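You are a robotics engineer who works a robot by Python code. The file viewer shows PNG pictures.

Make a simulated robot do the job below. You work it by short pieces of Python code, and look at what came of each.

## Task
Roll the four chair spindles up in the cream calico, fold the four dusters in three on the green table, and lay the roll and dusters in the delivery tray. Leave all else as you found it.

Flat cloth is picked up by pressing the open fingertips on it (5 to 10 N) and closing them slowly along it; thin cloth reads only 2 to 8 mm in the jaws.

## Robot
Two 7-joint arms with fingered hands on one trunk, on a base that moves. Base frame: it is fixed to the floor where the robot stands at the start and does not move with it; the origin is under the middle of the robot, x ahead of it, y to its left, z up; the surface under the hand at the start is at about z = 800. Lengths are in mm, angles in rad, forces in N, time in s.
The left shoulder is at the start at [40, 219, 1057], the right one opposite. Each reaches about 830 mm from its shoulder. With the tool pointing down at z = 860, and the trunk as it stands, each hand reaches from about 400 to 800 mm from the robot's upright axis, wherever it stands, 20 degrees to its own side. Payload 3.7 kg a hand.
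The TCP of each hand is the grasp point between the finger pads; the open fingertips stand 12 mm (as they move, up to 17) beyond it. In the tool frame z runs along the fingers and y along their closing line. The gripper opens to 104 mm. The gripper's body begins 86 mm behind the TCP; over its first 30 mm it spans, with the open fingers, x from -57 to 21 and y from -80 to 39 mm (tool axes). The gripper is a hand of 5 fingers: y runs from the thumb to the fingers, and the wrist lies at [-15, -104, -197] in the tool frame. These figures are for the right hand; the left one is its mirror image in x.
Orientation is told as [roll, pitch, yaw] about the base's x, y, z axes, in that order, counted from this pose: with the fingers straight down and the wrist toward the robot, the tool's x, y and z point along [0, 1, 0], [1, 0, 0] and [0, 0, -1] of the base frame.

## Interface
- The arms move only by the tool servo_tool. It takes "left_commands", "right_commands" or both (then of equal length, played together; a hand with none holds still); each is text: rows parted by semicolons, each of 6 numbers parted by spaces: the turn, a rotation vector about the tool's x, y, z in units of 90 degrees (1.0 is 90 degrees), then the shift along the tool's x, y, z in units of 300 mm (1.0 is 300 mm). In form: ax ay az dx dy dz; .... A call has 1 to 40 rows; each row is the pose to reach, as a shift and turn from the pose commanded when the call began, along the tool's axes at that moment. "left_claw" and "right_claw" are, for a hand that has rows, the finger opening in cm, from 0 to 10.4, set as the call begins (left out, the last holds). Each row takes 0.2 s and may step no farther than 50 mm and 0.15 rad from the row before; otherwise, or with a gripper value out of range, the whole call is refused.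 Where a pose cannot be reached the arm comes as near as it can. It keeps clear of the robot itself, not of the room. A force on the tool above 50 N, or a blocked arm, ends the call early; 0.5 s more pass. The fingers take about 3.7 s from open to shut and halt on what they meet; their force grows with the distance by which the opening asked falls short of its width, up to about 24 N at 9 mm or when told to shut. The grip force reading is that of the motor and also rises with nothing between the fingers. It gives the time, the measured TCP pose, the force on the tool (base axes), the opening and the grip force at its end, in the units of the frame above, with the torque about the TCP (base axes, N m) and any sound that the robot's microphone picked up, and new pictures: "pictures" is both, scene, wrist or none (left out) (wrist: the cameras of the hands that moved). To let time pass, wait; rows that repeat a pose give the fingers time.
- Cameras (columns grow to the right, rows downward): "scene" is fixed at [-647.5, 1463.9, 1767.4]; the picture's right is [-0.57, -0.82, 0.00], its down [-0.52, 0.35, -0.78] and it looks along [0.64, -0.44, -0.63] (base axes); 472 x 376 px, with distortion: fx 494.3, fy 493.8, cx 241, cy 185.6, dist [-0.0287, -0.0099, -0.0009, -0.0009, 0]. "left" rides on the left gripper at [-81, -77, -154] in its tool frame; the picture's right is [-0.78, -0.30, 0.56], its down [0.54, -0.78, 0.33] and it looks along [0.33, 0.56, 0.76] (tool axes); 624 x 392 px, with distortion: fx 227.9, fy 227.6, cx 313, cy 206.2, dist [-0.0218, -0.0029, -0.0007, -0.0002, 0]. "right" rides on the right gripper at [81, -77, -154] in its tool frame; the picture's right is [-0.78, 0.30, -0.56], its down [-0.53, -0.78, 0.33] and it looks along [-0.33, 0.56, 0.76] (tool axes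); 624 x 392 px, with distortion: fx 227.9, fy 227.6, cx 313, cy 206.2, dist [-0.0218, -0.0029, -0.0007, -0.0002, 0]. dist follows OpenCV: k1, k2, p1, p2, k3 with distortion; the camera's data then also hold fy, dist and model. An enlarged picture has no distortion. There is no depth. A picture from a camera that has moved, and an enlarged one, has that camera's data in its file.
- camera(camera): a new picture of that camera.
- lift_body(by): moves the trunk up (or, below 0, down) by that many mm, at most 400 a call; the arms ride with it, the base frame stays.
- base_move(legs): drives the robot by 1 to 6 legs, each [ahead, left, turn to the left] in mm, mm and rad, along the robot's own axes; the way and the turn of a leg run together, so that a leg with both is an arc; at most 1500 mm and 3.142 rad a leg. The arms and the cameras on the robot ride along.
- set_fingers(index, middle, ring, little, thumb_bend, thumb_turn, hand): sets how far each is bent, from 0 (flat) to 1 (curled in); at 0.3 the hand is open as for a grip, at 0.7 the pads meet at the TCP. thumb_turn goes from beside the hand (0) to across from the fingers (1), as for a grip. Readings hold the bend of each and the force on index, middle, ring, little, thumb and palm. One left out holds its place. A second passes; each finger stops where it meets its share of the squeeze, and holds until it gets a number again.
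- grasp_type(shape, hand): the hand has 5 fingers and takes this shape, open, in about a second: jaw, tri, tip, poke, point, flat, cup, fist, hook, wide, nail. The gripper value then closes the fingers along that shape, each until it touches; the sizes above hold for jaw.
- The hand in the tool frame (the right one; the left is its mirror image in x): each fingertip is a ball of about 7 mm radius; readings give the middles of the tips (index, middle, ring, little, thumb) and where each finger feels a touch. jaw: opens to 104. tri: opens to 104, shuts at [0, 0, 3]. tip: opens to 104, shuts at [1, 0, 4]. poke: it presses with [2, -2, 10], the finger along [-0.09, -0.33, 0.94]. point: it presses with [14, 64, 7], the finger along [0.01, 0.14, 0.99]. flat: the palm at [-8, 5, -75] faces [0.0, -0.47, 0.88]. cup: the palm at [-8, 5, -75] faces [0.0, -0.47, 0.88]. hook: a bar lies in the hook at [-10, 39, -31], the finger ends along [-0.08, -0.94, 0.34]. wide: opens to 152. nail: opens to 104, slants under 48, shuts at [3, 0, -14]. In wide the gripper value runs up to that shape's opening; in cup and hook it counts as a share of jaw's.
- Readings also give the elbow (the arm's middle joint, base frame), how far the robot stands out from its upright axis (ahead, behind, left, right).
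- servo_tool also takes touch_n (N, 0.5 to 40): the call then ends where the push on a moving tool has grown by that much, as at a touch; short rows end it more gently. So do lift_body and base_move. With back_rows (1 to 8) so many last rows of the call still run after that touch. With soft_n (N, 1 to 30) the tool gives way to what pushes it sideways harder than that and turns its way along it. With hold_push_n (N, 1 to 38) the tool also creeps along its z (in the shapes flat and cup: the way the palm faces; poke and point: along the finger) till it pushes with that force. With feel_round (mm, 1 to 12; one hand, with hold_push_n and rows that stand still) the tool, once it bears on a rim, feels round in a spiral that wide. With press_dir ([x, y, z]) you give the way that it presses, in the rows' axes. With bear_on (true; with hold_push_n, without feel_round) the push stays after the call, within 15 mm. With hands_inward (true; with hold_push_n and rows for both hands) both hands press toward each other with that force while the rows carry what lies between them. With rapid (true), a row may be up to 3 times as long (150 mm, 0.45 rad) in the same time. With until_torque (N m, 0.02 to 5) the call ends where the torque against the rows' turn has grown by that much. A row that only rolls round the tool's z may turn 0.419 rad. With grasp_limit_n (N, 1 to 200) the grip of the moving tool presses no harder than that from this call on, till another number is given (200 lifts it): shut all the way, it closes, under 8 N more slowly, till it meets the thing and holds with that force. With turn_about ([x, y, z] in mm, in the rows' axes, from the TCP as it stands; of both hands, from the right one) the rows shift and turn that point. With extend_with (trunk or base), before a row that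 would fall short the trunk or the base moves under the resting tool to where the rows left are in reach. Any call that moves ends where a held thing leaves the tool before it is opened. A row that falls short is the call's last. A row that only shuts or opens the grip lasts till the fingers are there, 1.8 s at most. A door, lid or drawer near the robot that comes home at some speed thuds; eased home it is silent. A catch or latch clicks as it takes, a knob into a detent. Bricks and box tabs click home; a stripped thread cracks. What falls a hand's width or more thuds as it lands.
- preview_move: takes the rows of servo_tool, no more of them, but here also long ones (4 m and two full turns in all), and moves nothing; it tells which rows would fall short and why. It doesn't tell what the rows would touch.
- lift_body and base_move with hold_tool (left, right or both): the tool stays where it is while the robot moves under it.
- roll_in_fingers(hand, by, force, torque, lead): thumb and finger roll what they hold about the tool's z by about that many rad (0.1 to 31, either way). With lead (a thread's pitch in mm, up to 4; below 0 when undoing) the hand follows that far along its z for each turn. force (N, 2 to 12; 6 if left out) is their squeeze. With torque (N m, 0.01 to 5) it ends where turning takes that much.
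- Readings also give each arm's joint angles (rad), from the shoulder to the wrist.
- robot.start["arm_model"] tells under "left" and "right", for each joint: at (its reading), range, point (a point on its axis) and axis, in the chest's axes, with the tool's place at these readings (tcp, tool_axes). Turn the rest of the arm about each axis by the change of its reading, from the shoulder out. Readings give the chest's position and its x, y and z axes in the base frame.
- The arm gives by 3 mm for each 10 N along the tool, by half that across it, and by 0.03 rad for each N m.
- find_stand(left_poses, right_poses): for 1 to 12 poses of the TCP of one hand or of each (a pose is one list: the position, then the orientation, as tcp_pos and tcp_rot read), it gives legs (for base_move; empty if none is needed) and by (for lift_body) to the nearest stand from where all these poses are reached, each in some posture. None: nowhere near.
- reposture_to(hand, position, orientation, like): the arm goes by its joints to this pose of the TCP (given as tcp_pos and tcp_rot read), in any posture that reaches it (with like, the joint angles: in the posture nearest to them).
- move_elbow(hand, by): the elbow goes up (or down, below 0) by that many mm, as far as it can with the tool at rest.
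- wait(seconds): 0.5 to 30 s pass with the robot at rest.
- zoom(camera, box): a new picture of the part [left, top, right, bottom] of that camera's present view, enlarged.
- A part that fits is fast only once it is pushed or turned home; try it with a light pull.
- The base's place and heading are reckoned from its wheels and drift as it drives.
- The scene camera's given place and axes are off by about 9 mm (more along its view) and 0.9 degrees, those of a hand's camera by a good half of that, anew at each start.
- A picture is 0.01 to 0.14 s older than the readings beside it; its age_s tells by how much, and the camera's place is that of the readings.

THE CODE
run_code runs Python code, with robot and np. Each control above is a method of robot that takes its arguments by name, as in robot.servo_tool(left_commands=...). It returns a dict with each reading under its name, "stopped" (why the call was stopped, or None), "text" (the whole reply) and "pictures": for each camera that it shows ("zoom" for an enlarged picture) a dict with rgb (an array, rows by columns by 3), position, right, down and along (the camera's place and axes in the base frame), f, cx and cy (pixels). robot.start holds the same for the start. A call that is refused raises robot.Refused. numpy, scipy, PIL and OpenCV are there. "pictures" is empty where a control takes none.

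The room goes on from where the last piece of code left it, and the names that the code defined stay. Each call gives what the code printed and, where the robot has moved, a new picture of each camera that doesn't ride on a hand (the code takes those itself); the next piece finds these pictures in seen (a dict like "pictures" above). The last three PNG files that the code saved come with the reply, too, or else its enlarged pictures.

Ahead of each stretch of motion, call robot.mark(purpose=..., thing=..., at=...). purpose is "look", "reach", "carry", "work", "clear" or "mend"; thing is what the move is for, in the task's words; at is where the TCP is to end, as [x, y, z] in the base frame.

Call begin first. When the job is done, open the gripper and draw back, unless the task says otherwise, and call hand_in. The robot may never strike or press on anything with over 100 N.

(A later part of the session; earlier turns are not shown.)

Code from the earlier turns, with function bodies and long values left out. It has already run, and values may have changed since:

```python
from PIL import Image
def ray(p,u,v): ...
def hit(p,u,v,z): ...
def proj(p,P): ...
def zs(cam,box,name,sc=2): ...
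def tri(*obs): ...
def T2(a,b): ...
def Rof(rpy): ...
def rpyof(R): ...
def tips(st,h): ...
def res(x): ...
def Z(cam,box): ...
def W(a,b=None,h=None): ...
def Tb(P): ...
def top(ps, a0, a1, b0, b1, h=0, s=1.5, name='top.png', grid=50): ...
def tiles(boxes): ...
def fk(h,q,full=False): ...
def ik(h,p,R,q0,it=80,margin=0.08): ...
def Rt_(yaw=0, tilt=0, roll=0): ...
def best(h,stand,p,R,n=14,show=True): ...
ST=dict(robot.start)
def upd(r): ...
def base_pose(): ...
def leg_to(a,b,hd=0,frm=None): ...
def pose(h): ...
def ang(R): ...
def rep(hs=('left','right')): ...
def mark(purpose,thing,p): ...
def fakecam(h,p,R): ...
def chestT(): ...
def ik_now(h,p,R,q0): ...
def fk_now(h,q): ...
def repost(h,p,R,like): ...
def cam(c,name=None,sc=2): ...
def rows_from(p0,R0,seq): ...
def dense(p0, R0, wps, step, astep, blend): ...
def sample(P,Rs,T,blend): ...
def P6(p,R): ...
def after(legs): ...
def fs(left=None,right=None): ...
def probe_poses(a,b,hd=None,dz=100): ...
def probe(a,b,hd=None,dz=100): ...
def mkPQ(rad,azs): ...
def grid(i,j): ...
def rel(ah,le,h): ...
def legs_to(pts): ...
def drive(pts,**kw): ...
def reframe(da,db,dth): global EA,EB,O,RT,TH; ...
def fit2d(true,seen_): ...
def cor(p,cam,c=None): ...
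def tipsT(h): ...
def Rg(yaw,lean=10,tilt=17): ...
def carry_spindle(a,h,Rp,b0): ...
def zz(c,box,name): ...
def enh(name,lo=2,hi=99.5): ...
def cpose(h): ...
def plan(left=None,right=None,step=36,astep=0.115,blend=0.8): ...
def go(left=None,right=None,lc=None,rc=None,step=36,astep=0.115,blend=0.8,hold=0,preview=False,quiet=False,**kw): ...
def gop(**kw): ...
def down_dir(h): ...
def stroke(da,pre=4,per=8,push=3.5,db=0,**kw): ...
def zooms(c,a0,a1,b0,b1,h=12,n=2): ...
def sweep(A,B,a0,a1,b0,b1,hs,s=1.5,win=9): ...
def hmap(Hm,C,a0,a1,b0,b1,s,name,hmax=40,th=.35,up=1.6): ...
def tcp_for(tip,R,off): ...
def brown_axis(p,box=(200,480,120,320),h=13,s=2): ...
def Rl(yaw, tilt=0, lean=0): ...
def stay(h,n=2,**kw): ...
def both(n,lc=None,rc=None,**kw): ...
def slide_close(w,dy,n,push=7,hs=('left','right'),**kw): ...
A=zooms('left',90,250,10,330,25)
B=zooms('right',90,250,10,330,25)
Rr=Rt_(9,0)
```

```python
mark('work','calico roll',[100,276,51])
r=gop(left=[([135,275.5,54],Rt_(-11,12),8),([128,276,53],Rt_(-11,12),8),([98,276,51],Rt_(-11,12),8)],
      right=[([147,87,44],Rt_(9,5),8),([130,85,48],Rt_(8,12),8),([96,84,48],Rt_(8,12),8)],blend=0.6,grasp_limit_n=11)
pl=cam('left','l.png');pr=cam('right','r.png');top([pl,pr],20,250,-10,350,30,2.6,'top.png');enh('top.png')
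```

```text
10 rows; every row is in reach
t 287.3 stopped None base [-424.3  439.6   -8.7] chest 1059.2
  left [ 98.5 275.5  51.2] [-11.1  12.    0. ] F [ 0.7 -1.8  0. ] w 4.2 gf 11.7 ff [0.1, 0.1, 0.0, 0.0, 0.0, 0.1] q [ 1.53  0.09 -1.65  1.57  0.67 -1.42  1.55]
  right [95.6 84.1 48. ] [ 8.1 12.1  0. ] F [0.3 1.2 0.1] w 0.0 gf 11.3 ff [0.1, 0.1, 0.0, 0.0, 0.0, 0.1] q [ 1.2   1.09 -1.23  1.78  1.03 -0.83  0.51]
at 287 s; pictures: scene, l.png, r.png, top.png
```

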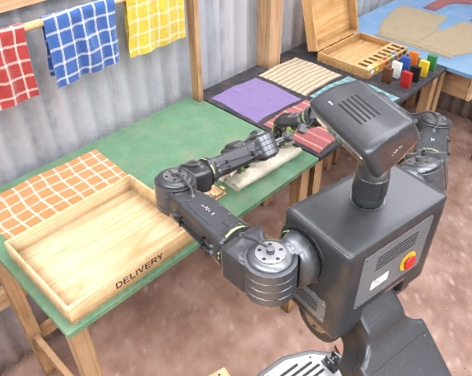

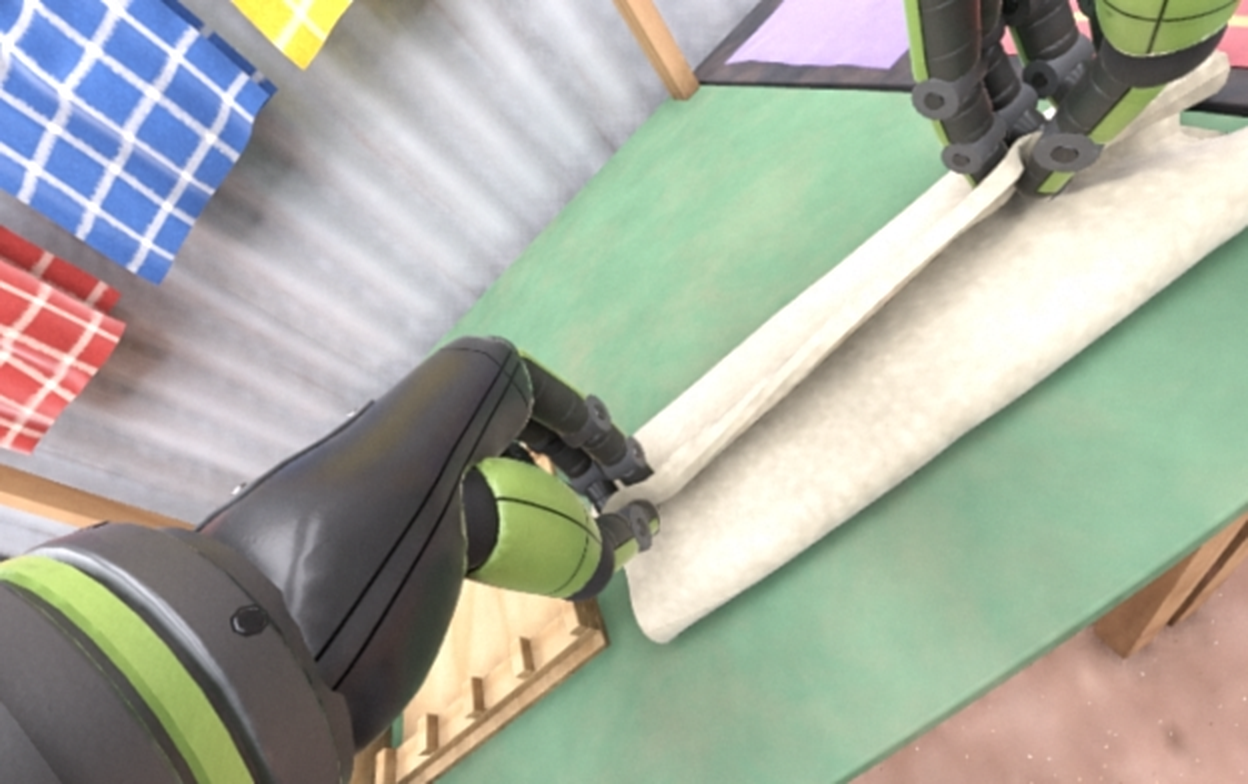

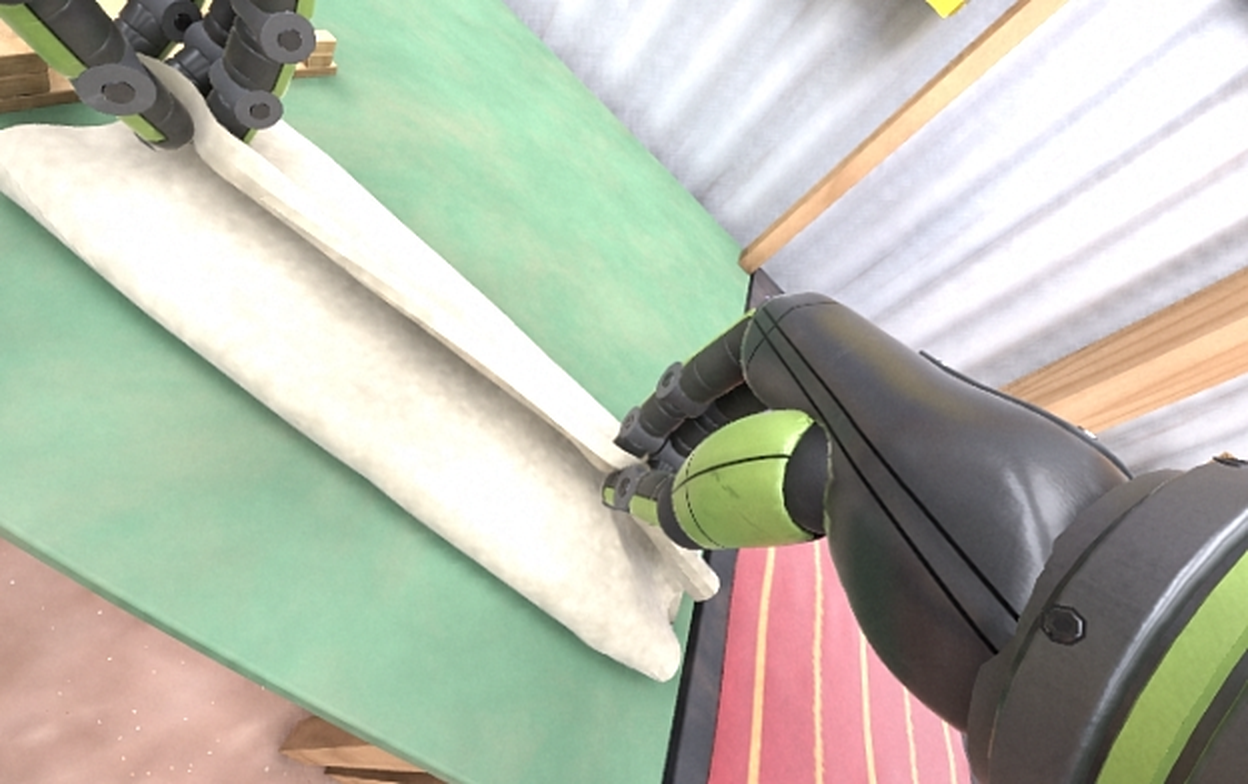

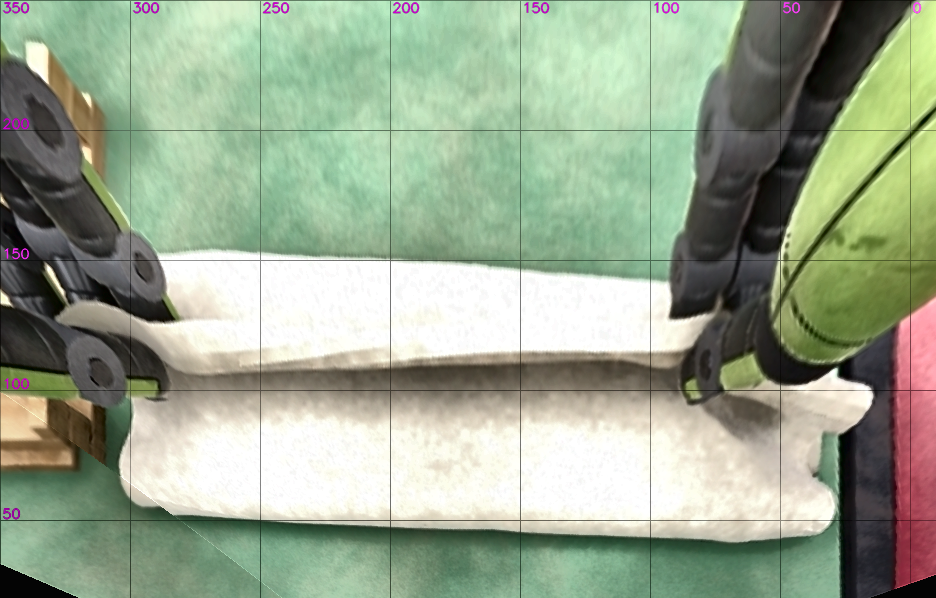

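```python
RLb=Rt_(-10,-8);RRb=Rt_(5,-8)
mark('work','calico roll',[98,276,42])
r=gop(left=[([98,276,42],RLb,8)],right=[([95,84,39],RRb,8)])
r=gop(left=[([70,280,43],RLb,5),([40,282,43.5],RLb,6)],right=[([66,83,40.5],RRb,5),([33,82,41],RRb,6)],lc=40,rc=40,blend=0.3)
for h in('left','right'):print(tipsT(h).round(1).tolist())
pl=cam('left','l.png');pr=cam('right','r.png');top([pl,pr],0,230,-10,350,30,2.6,'top.png');enh('top.png')
```

```text
5 rows; every row is in reach
t 288.7 stopped None base [-424.3  439.6   -8.7] chest 1061.6
  left [ 98.1 275.9  41.6] [-9.9 -8.   0.1] F [ 0.1 -2.1 -0.2] w 4.2 gf 10.7 ff [0.0, 0.0, 0.0, 0.0, 0.1, 0.0] q [ 1.52  0.02 -1.54  1.27  1.03 -1.42  1.26]
  right [95.5 83.8 38.9] [ 4.8 -7.8  0. ] F [ 0.3  2.3 -0.4] w 0.0 gf 11.3 ff [0.1, 0.0, 0.0, 0.1, 0.0, 0.0] q [ 1.33  0.89 -1.27  1.53  1.23 -1.21  0.39]
13 rows; every row is in reach
t 292.3 stopped None base [-424.3  439.6   -8.7] chest 1054.8
  left [ 40.  283.   43.8] [-9.9 -8.   0.1] F [ 0.1 -0.1 -0.4] w 39.9 gf 0.0 ff [0.0, 0.0, 0.0, 0.0, 0.0, 0.0] q [ 1.54  0.07 -1.55  1.53  1.04 -1.52  1.44]
  right [32.7 81.9 41.2] [ 4.7 -8.3  0. ] F [ 0.1  0.4 -0.4] w 39.7 gf 0.1 ff [0.1, 0.2, 0.1, 0.0, 0.0, 0.0] q [ 1.34  1.07 -1.28  1.8   1.25 -1.23  0.49]
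[[64.6, 272.6, 35.8], [67.9, 288.9, 35.5], [70.7, 304.9, 39.2], [76.4, 318.9, 51.4], [12.4, 288.0, 44.6]]
[[58.2, 89.8, 32.9], [59.5, 73.0, 33.1], [61.6, 56.1, 36.5], [67.7, 41.9, 48.8], [3.8, 80.1, 41.9]]
at 292 s; pictures: scene, l.png, r.png, top.png
```

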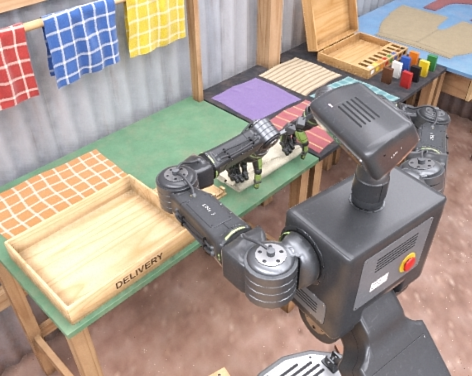

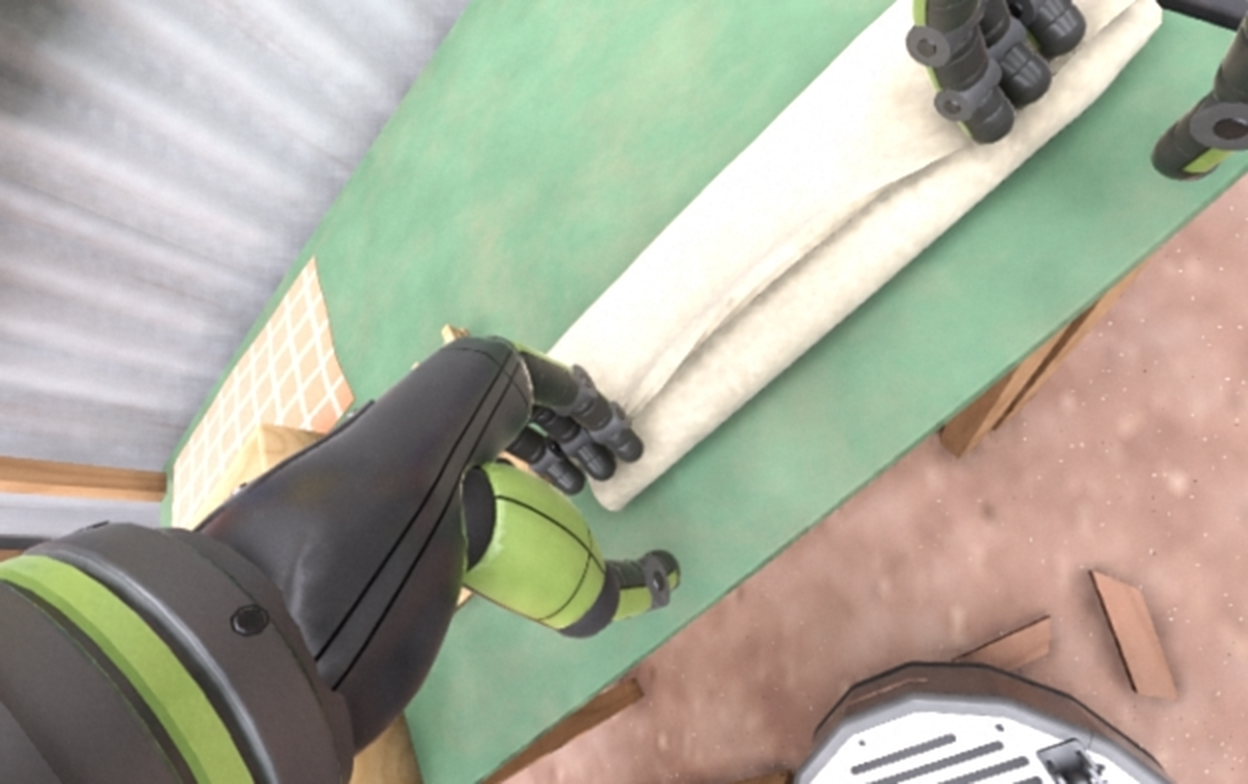

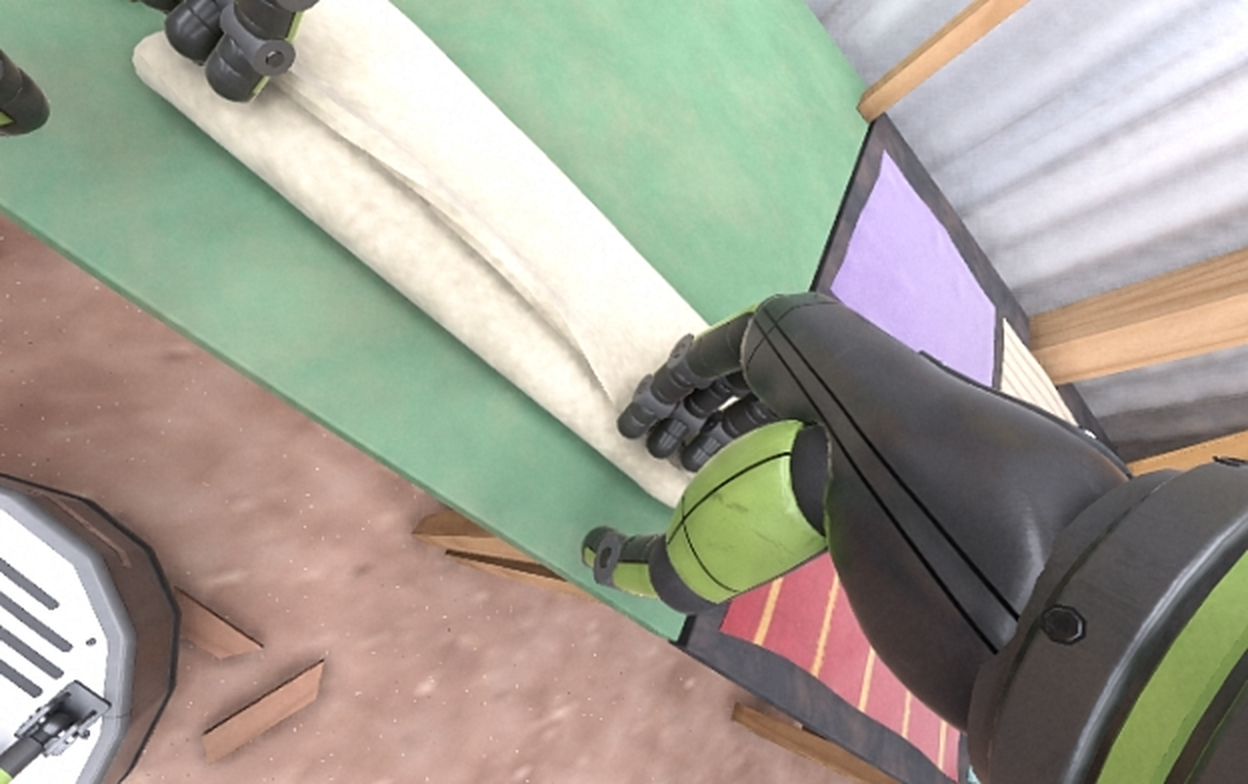

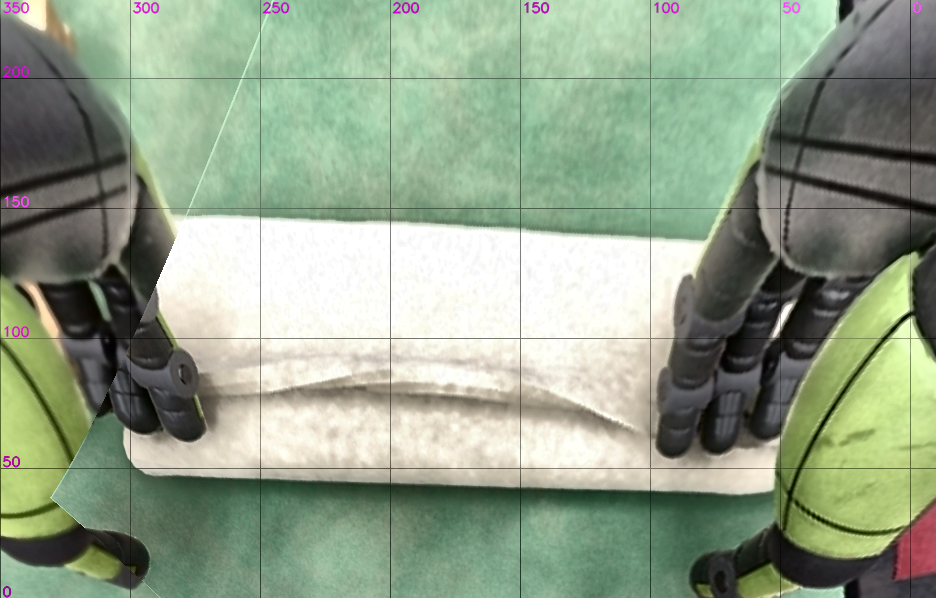

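```python
z1=zz('left',[290,50,510,240],'z1.png');enh('z1.png');z2=zz('right',[110,20,350,230],'z2.png');enh('z2.png')
BL=Z('left',[330,260,624,392]);BR=Z('right',[0,210,220,392]);BLp=pl;BRp=pr;Bpose=base_pose()
z=zz('scene',[200,130,320,210],'z.png');enh('z.png')
```

```text
at 292 s; pictures: z1.png, z2.png, z.png
```

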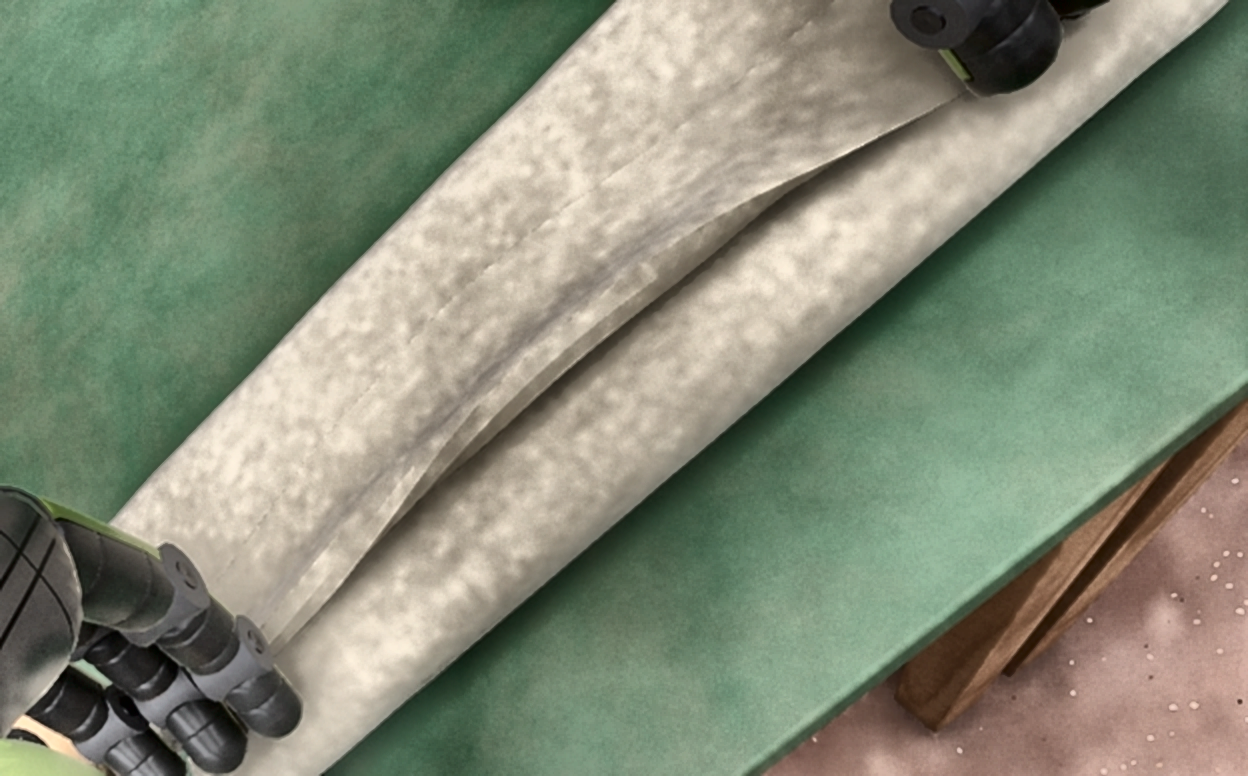

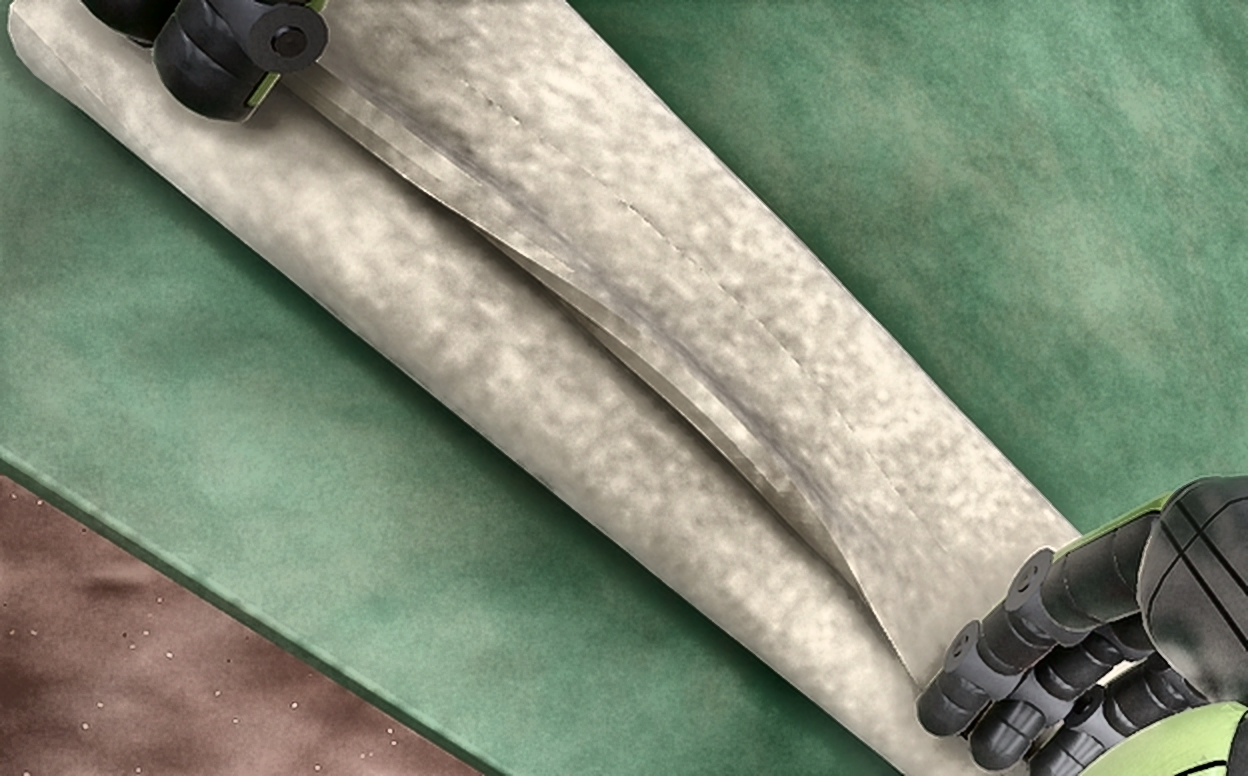

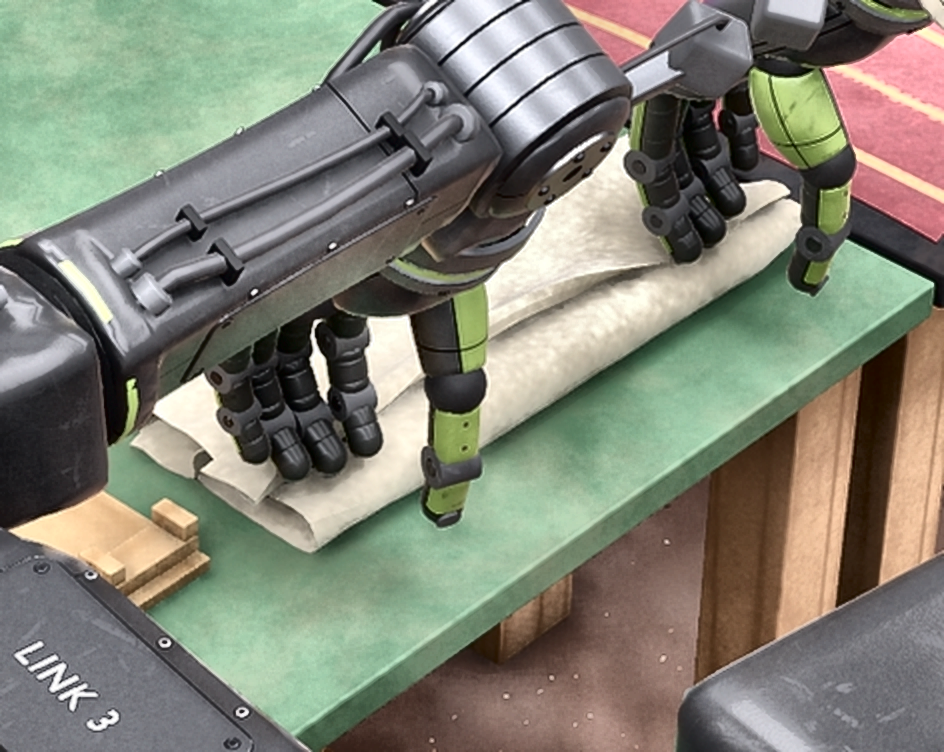

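```python
RLs=Rt_(-9,16);RRs=Rt_(4,16)
mark('reach','calico roll',[71.5,268,28.5])
r=gop(left=[([40,281,53],Rt_(-10,-3),14),([66,270,42],RLs,14),([71.5,268,28.5],RLs,8)],right=[([33,82,51],Rt_(5,-3),14),([59,84,40],RRs,14),([64.5,85,26.5],RRs,8)],lc=60,rc=60)
for h in('left','right'):print(tipsT(h).round(1).tolist())
if max(ST['left_force'][2],ST['right_force'][2])<10:
    mark('carry','calico roll',[172,268,28.5])
    r=gop(left=[([84,268,28],RLs,6),([172,268,28],RLs,11)],right=[([78,85,26],RRs,6),([172,85,26],RRs,11)],blend=0.5)
pl=cam('left','l.png');pr=cam('right','r.png');top([pl,pr],70,300,-10,350,30,2.6,'top.png');enh('top.png')
```

```text
8 rows; every row is in reach
t 294.4 stopped None base [-424.3  439.6   -8.7] chest 1054.5
  left [ 71.8 268.   28.2] [-9.1 16.2 -0.1] F [ 0.3 -0.2  0.3] w 58.7 gf 0.0 ff [0.0, 0.1, 0.0, 0.1, 0.1, 0.0] q [ 1.53  0.04 -1.74  1.64  0.58 -1.5   1.73]
  right [65.1 85.5 26.1] [ 4.2 16.1 -0.2] F [-0.2 -0.1  0.4] w 58.1 gf 0.2 ff [0.0, 0.0, 0.1, 0.1, 0.1, 0.0] q [ 1.11  1.19 -1.25  1.96  0.77 -0.77  0.79]
[[106.6, 256.4, 35.0], [110.4, 273.6, 35.2], [110.6, 289.6, 37.0], [112.7, 303.4, 51.5], [36.2, 273.9, 15.1]]
[[101.2, 94.6, 32.1], [102.9, 76.9, 33.0], [103.2, 59.8, 36.2], [103.3, 45.3, 48.7], [29.8, 83.3, 11.9]]
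12 rows; every row is in reach
t 297.3 stopped None base [-424.3  439.6   -8.7] chest 1055.0
  left [171.9 267.6  28. ] [-9.  15.9 -0.4] F [-0.2 -0.2  0.6] w 59.5 gf 0.1 ff [0.1, 0.0, 0.1, 0.0, 0.0, 0.1] q [ 1.51  0.02 -1.71  1.28  0.62 -1.22  1.51]
  right [172.1  85.3  27. ] [ 4.2 15.8  0.2] F [-1.  -0.3  0.3] w 44.6 gf 1.1 ff [0.1, 0.0, 0.0, 0.1, 0.0, 0.1] q [ 1.23  0.89 -1.28  1.5   0.93 -0.73  0.55]
at 297 s; pictures: scene, l.png, r.png, top.png
```

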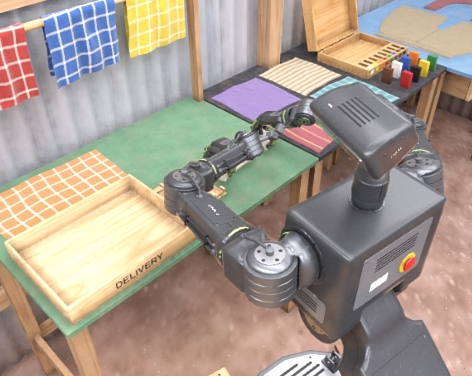

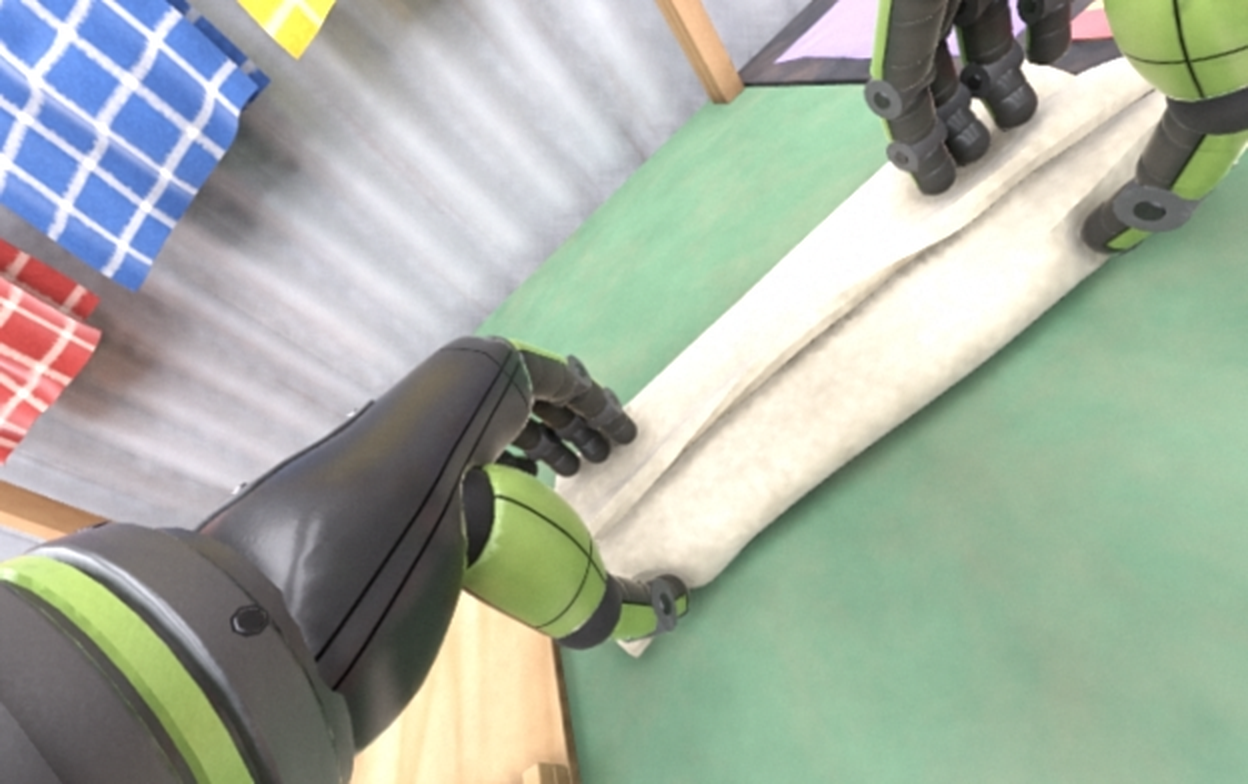

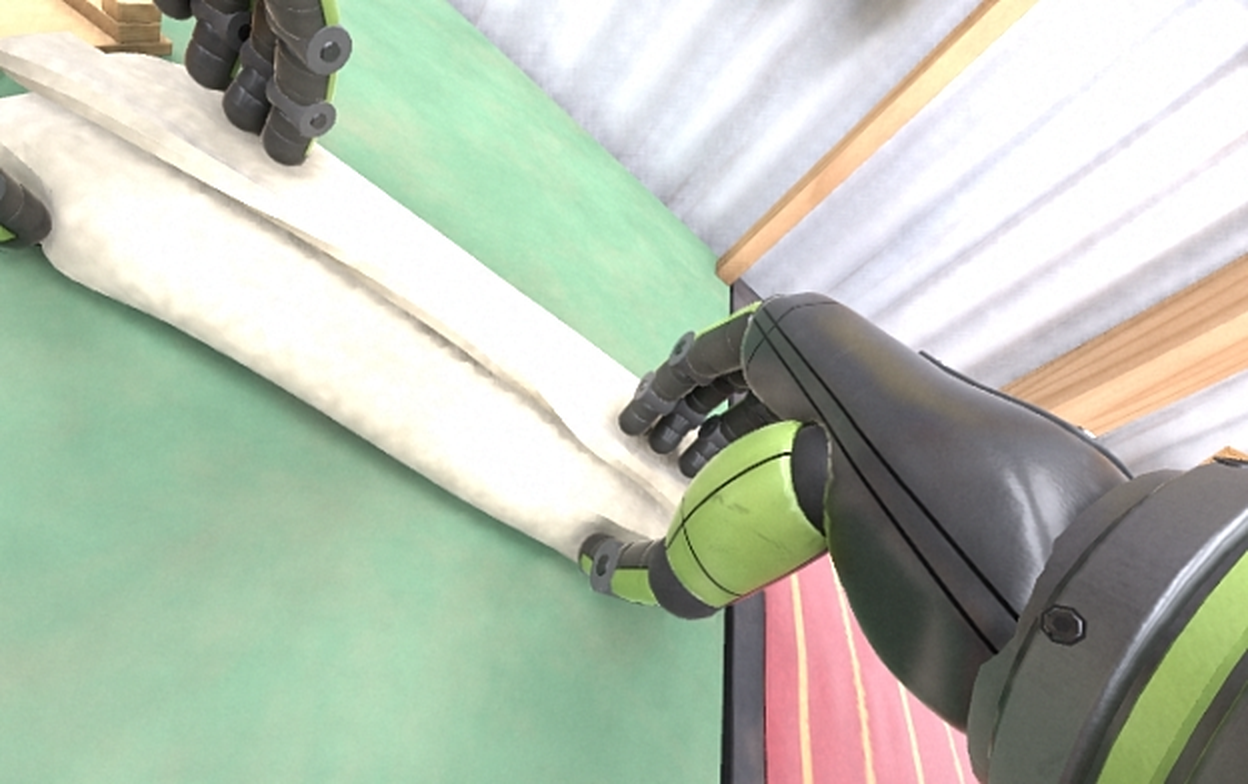

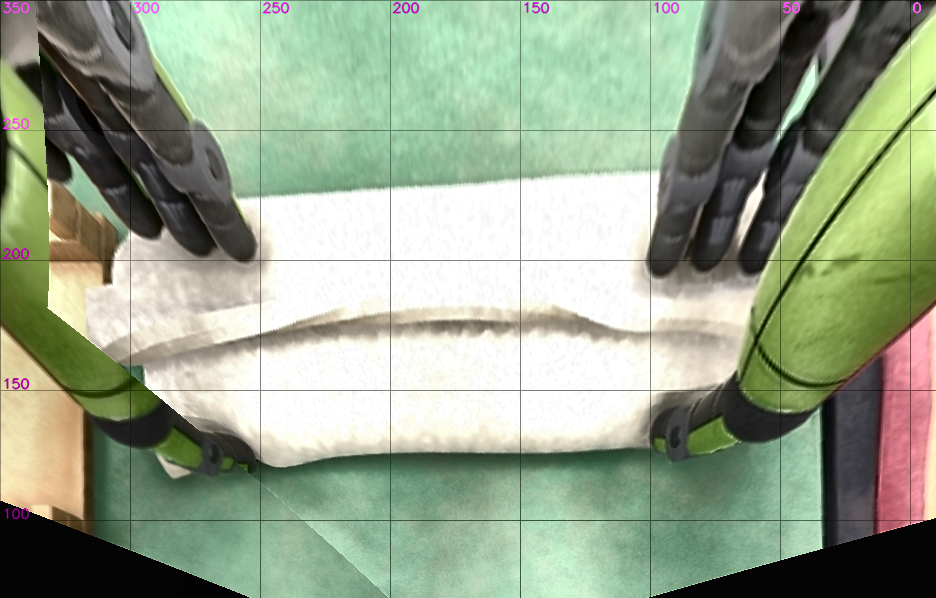

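```python
RLf=Rt_(-7,20);RRf=Rt_(9,20)
pL,RL=pose('left');pR,RR=pose('right')
mark('reach','calico roll',[116,260,-16])
r=gop(left=[(pL+[-5,0,14],RL,12),([135,261,58],RLf)],right=[(pR+[-5,0,14],RR,12),([138,95,58],RRf)],lc=70,rc=70)
upd(robot.grasp_type(shape='flat',hand='left'));upd(robot.grasp_type(shape='flat',hand='right'))
pl=cam('left','l.png');pr=cam('right','r.png');top([pl,pr],70,300,-10,350,30,2.6,'top.png');enh('top.png')
for h in('left','right'):print((tipsT(h)-pose(h)[0]).round(1).tolist())
```

```text
4 rows; every row is in reach
t 298.6 stopped None base [-424.2  439.6   -8.7] chest 1054.0
  left [135.2 261.3  57.4] [-7.1 20.3  0.2] F [ 0.1 -0.3  0.7] w 69.0 gf 0.1 ff [0.1, 0.0, 0.0, 0.1, 0.0, 0.1] q [ 1.56  0.01 -1.73  1.44  0.57 -1.4   1.64]
  right [137.4  94.9  57. ] [ 8.9 20.2  0.1] F [-0.3 -0.3  0.5] w 67.5 gf 0.2 ff [0.1, 0.1, 0.1, 0.0, 0.0, 0.0] q [ 1.21  1.02 -1.25  1.7   0.94 -0.69  0.55]
[[80.3, -22.5, 55.3], [93.8, 0.1, 54.3], [86.6, 22.5, 56.2], [65.6, 46.7, 60.7], [31.2, -46.5, 63.5]]
[[76.8, 23.5, 50.4], [91.8, 5.1, 53.0], [84.3, -19.2, 49.1], [63.8, -43.6, 53.2], [27.1, 51.1, 60.7]]
at 300 s; pictures: scene, l.png, r.png, top.png
```

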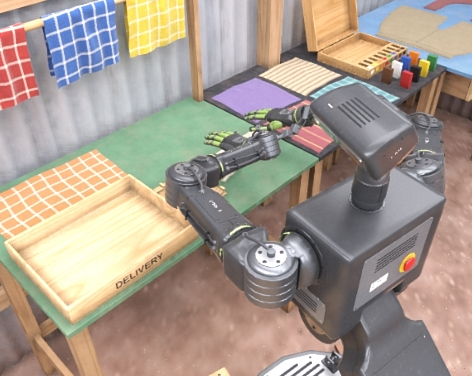

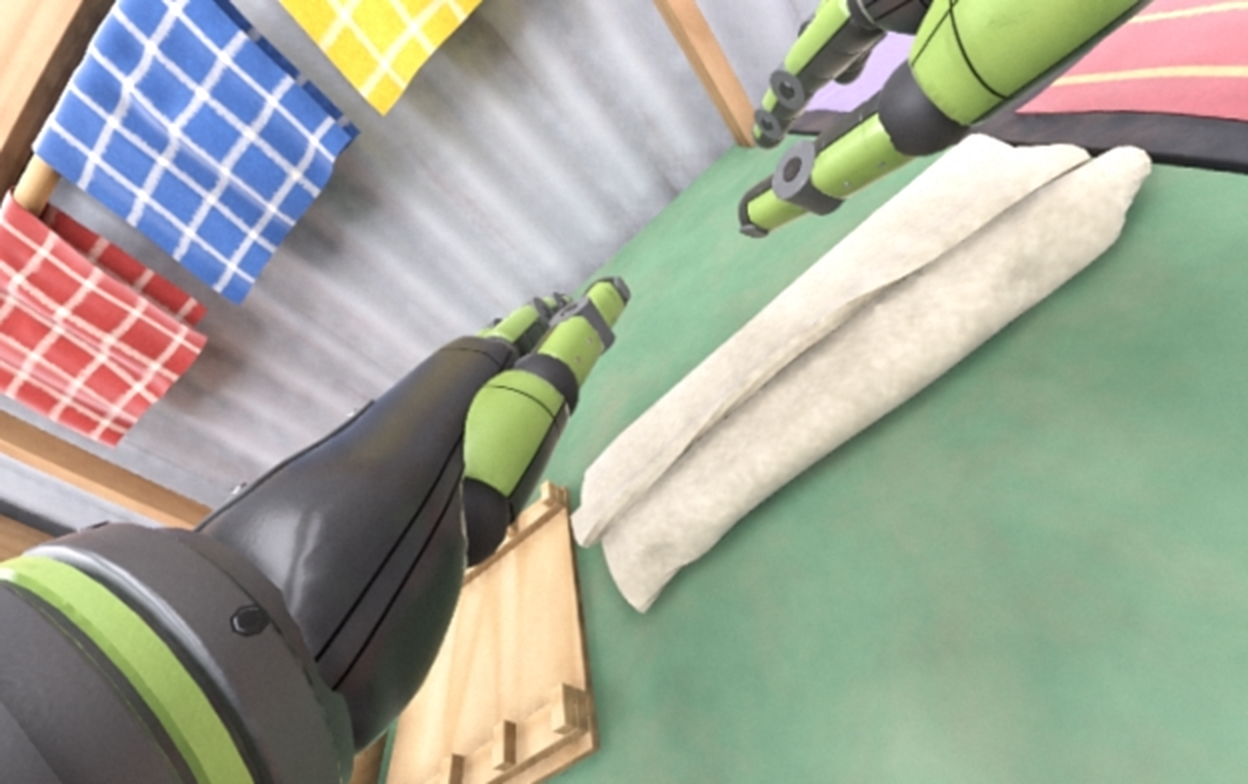

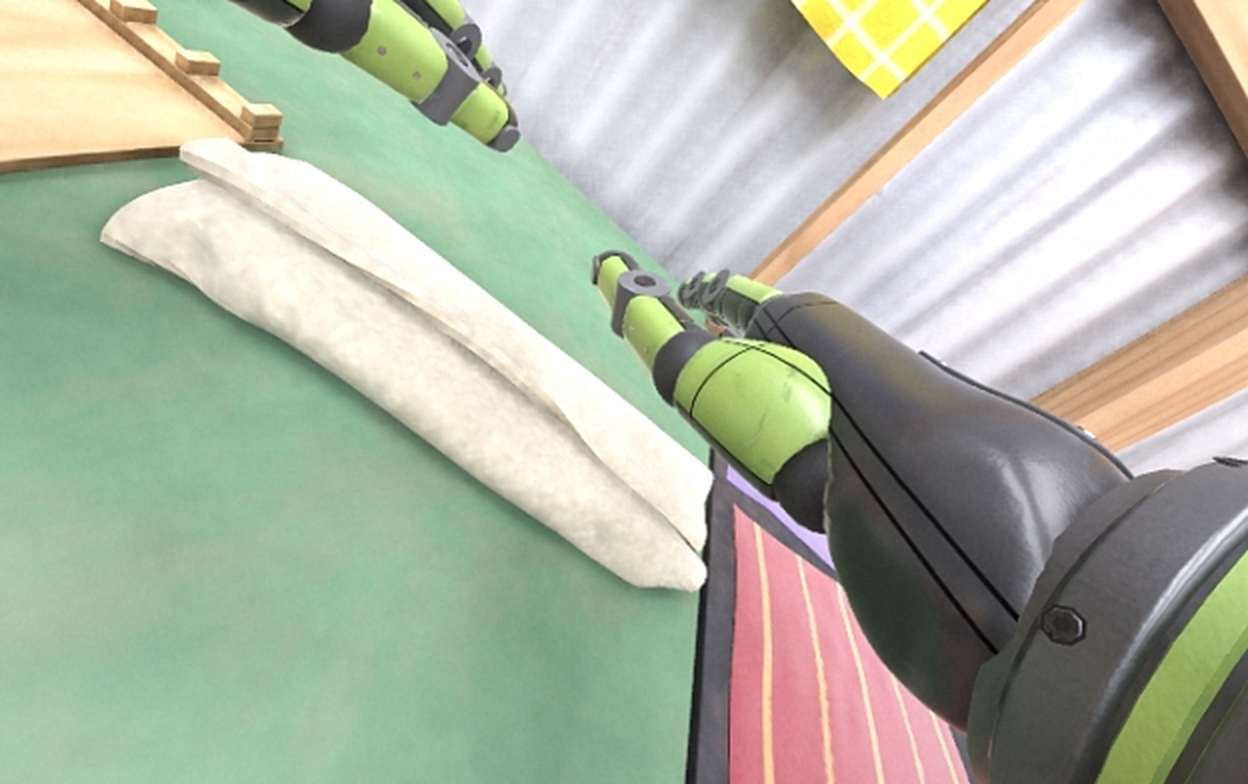

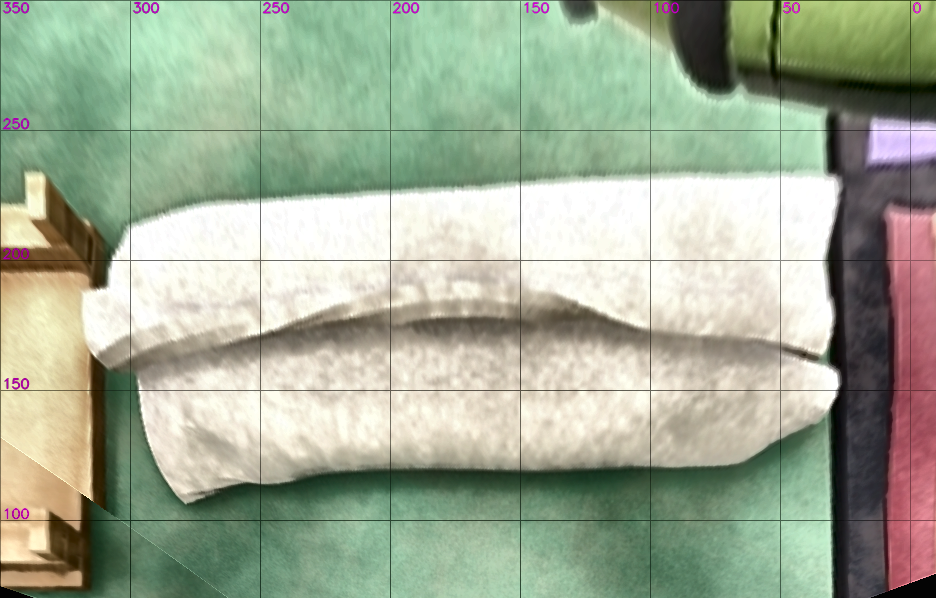

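```python
mark('reach','calico roll',[110,260,-19])
r=gop(left=[([110,260,-2],RLf),([110,260,-19.5],RLf,11)],right=[([116,96,1],RRf),([116,96,-17],RRf,11)])
r=both(4,hold_push_n=4.5)
for h in('left','right'):print(tipsT(h).round(1).tolist())
if min(ST['left_force'][2],ST['right_force'][2])<2.5: r=both(4,hold_push_n=4.5)
if min(ST['left_force'][2],ST['right_force'][2])>2.5:
    mark('work','calico roll',[50,260,-21])
    r=stroke(-60,pre=0,per=6,push=4.5)
pl=cam('left','l.png');pr=cam('right','r.png');z=zz('scene',[180,110,320,215],'z.png')
```

```text
6 rows; every row is in reach
t 302.1 stopped None base [-424.3  439.6   -8.7] chest 1056.3
  left [109.3 259.4 -19.5] [-7.  19.9 -0.2] F [-0.  -0.2  0.7] w 0.0 gf 0.0 ff [0.0, 0.0, 0.0, 0.0, 0.0, 0.0] q [ 1.43 -0.02 -1.82  1.45  0.44 -1.4   1.77]
  right [116.2  95.7 -17.4] [ 9.  20.  -0.3] F [-0.2  0.   0.5] w 0.0 gf 0.0 ff [0.1, 0.1, 0.0, 0.0, 0.1, 0.0] q [ 1.04  1.04 -1.28  1.72  0.71 -0.56  0.7 ]
t 303.5 stopped None base [-424.2  439.6   -8.7] chest 1056.3
  left [108.5 260.2 -23.3] [-7.  20.1 -0.2] F [-0.  -0.2  2. ] w 0.0 gf 0.0 ff [0.1, 0.0, 0.1, 0.0, 0.0, 0.0] q [ 1.42 -0.02 -1.83  1.45  0.43 -1.4   1.78]
  right [115.2  95.2 -24.3] [ 9.  20.  -0.3] F [-0.2 -0.1  0.9] w 0.0 gf 0.1 ff [0.1, 0.1, 0.0, 0.0, 0.0, 0.0] q [ 1.02  1.04 -1.27  1.71  0.69 -0.55  0.71]
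[[188.3, 238.9, 33.4], [203.8, 259.9, 34.1], [195.3, 283.1, 32.5], [174.3, 307.3, 36.9], [140.8, 215.2, 41.2]]
[[194.0, 119.7, 30.9], [209.2, 99.3, 30.1], [202.3, 76.2, 30.8], [181.7, 50.4, 37.0], [146.4, 142.1, 39.1]]
t 304.8 stopped None base [-424.2  439.6   -8.7] chest 1056.3
  left [108.4 260.  -24.4] [-7.1 20.5 -0.2] F [ 0.7 -0.2  4.1] w 0.0 gf 0.1 ff [0.1, 0.1, 0.0, 0.0, 0.0, 0.0] q [ 1.41 -0.02 -1.83  1.45  0.42 -1.4   1.78]
  right [114.8  95.  -26.8] [ 9.  20.3 -0.4] F [-0.4 -0.1  2.3] w 0.0 gf 0.1 ff [0.0, 0.1, 0.1, 0.0, 0.0, 0.1] q [ 1.01  1.04 -1.27  1.71  0.67 -0.54  0.72]
at 305 s; pictures: scene, l.png, r.png, z.png
```

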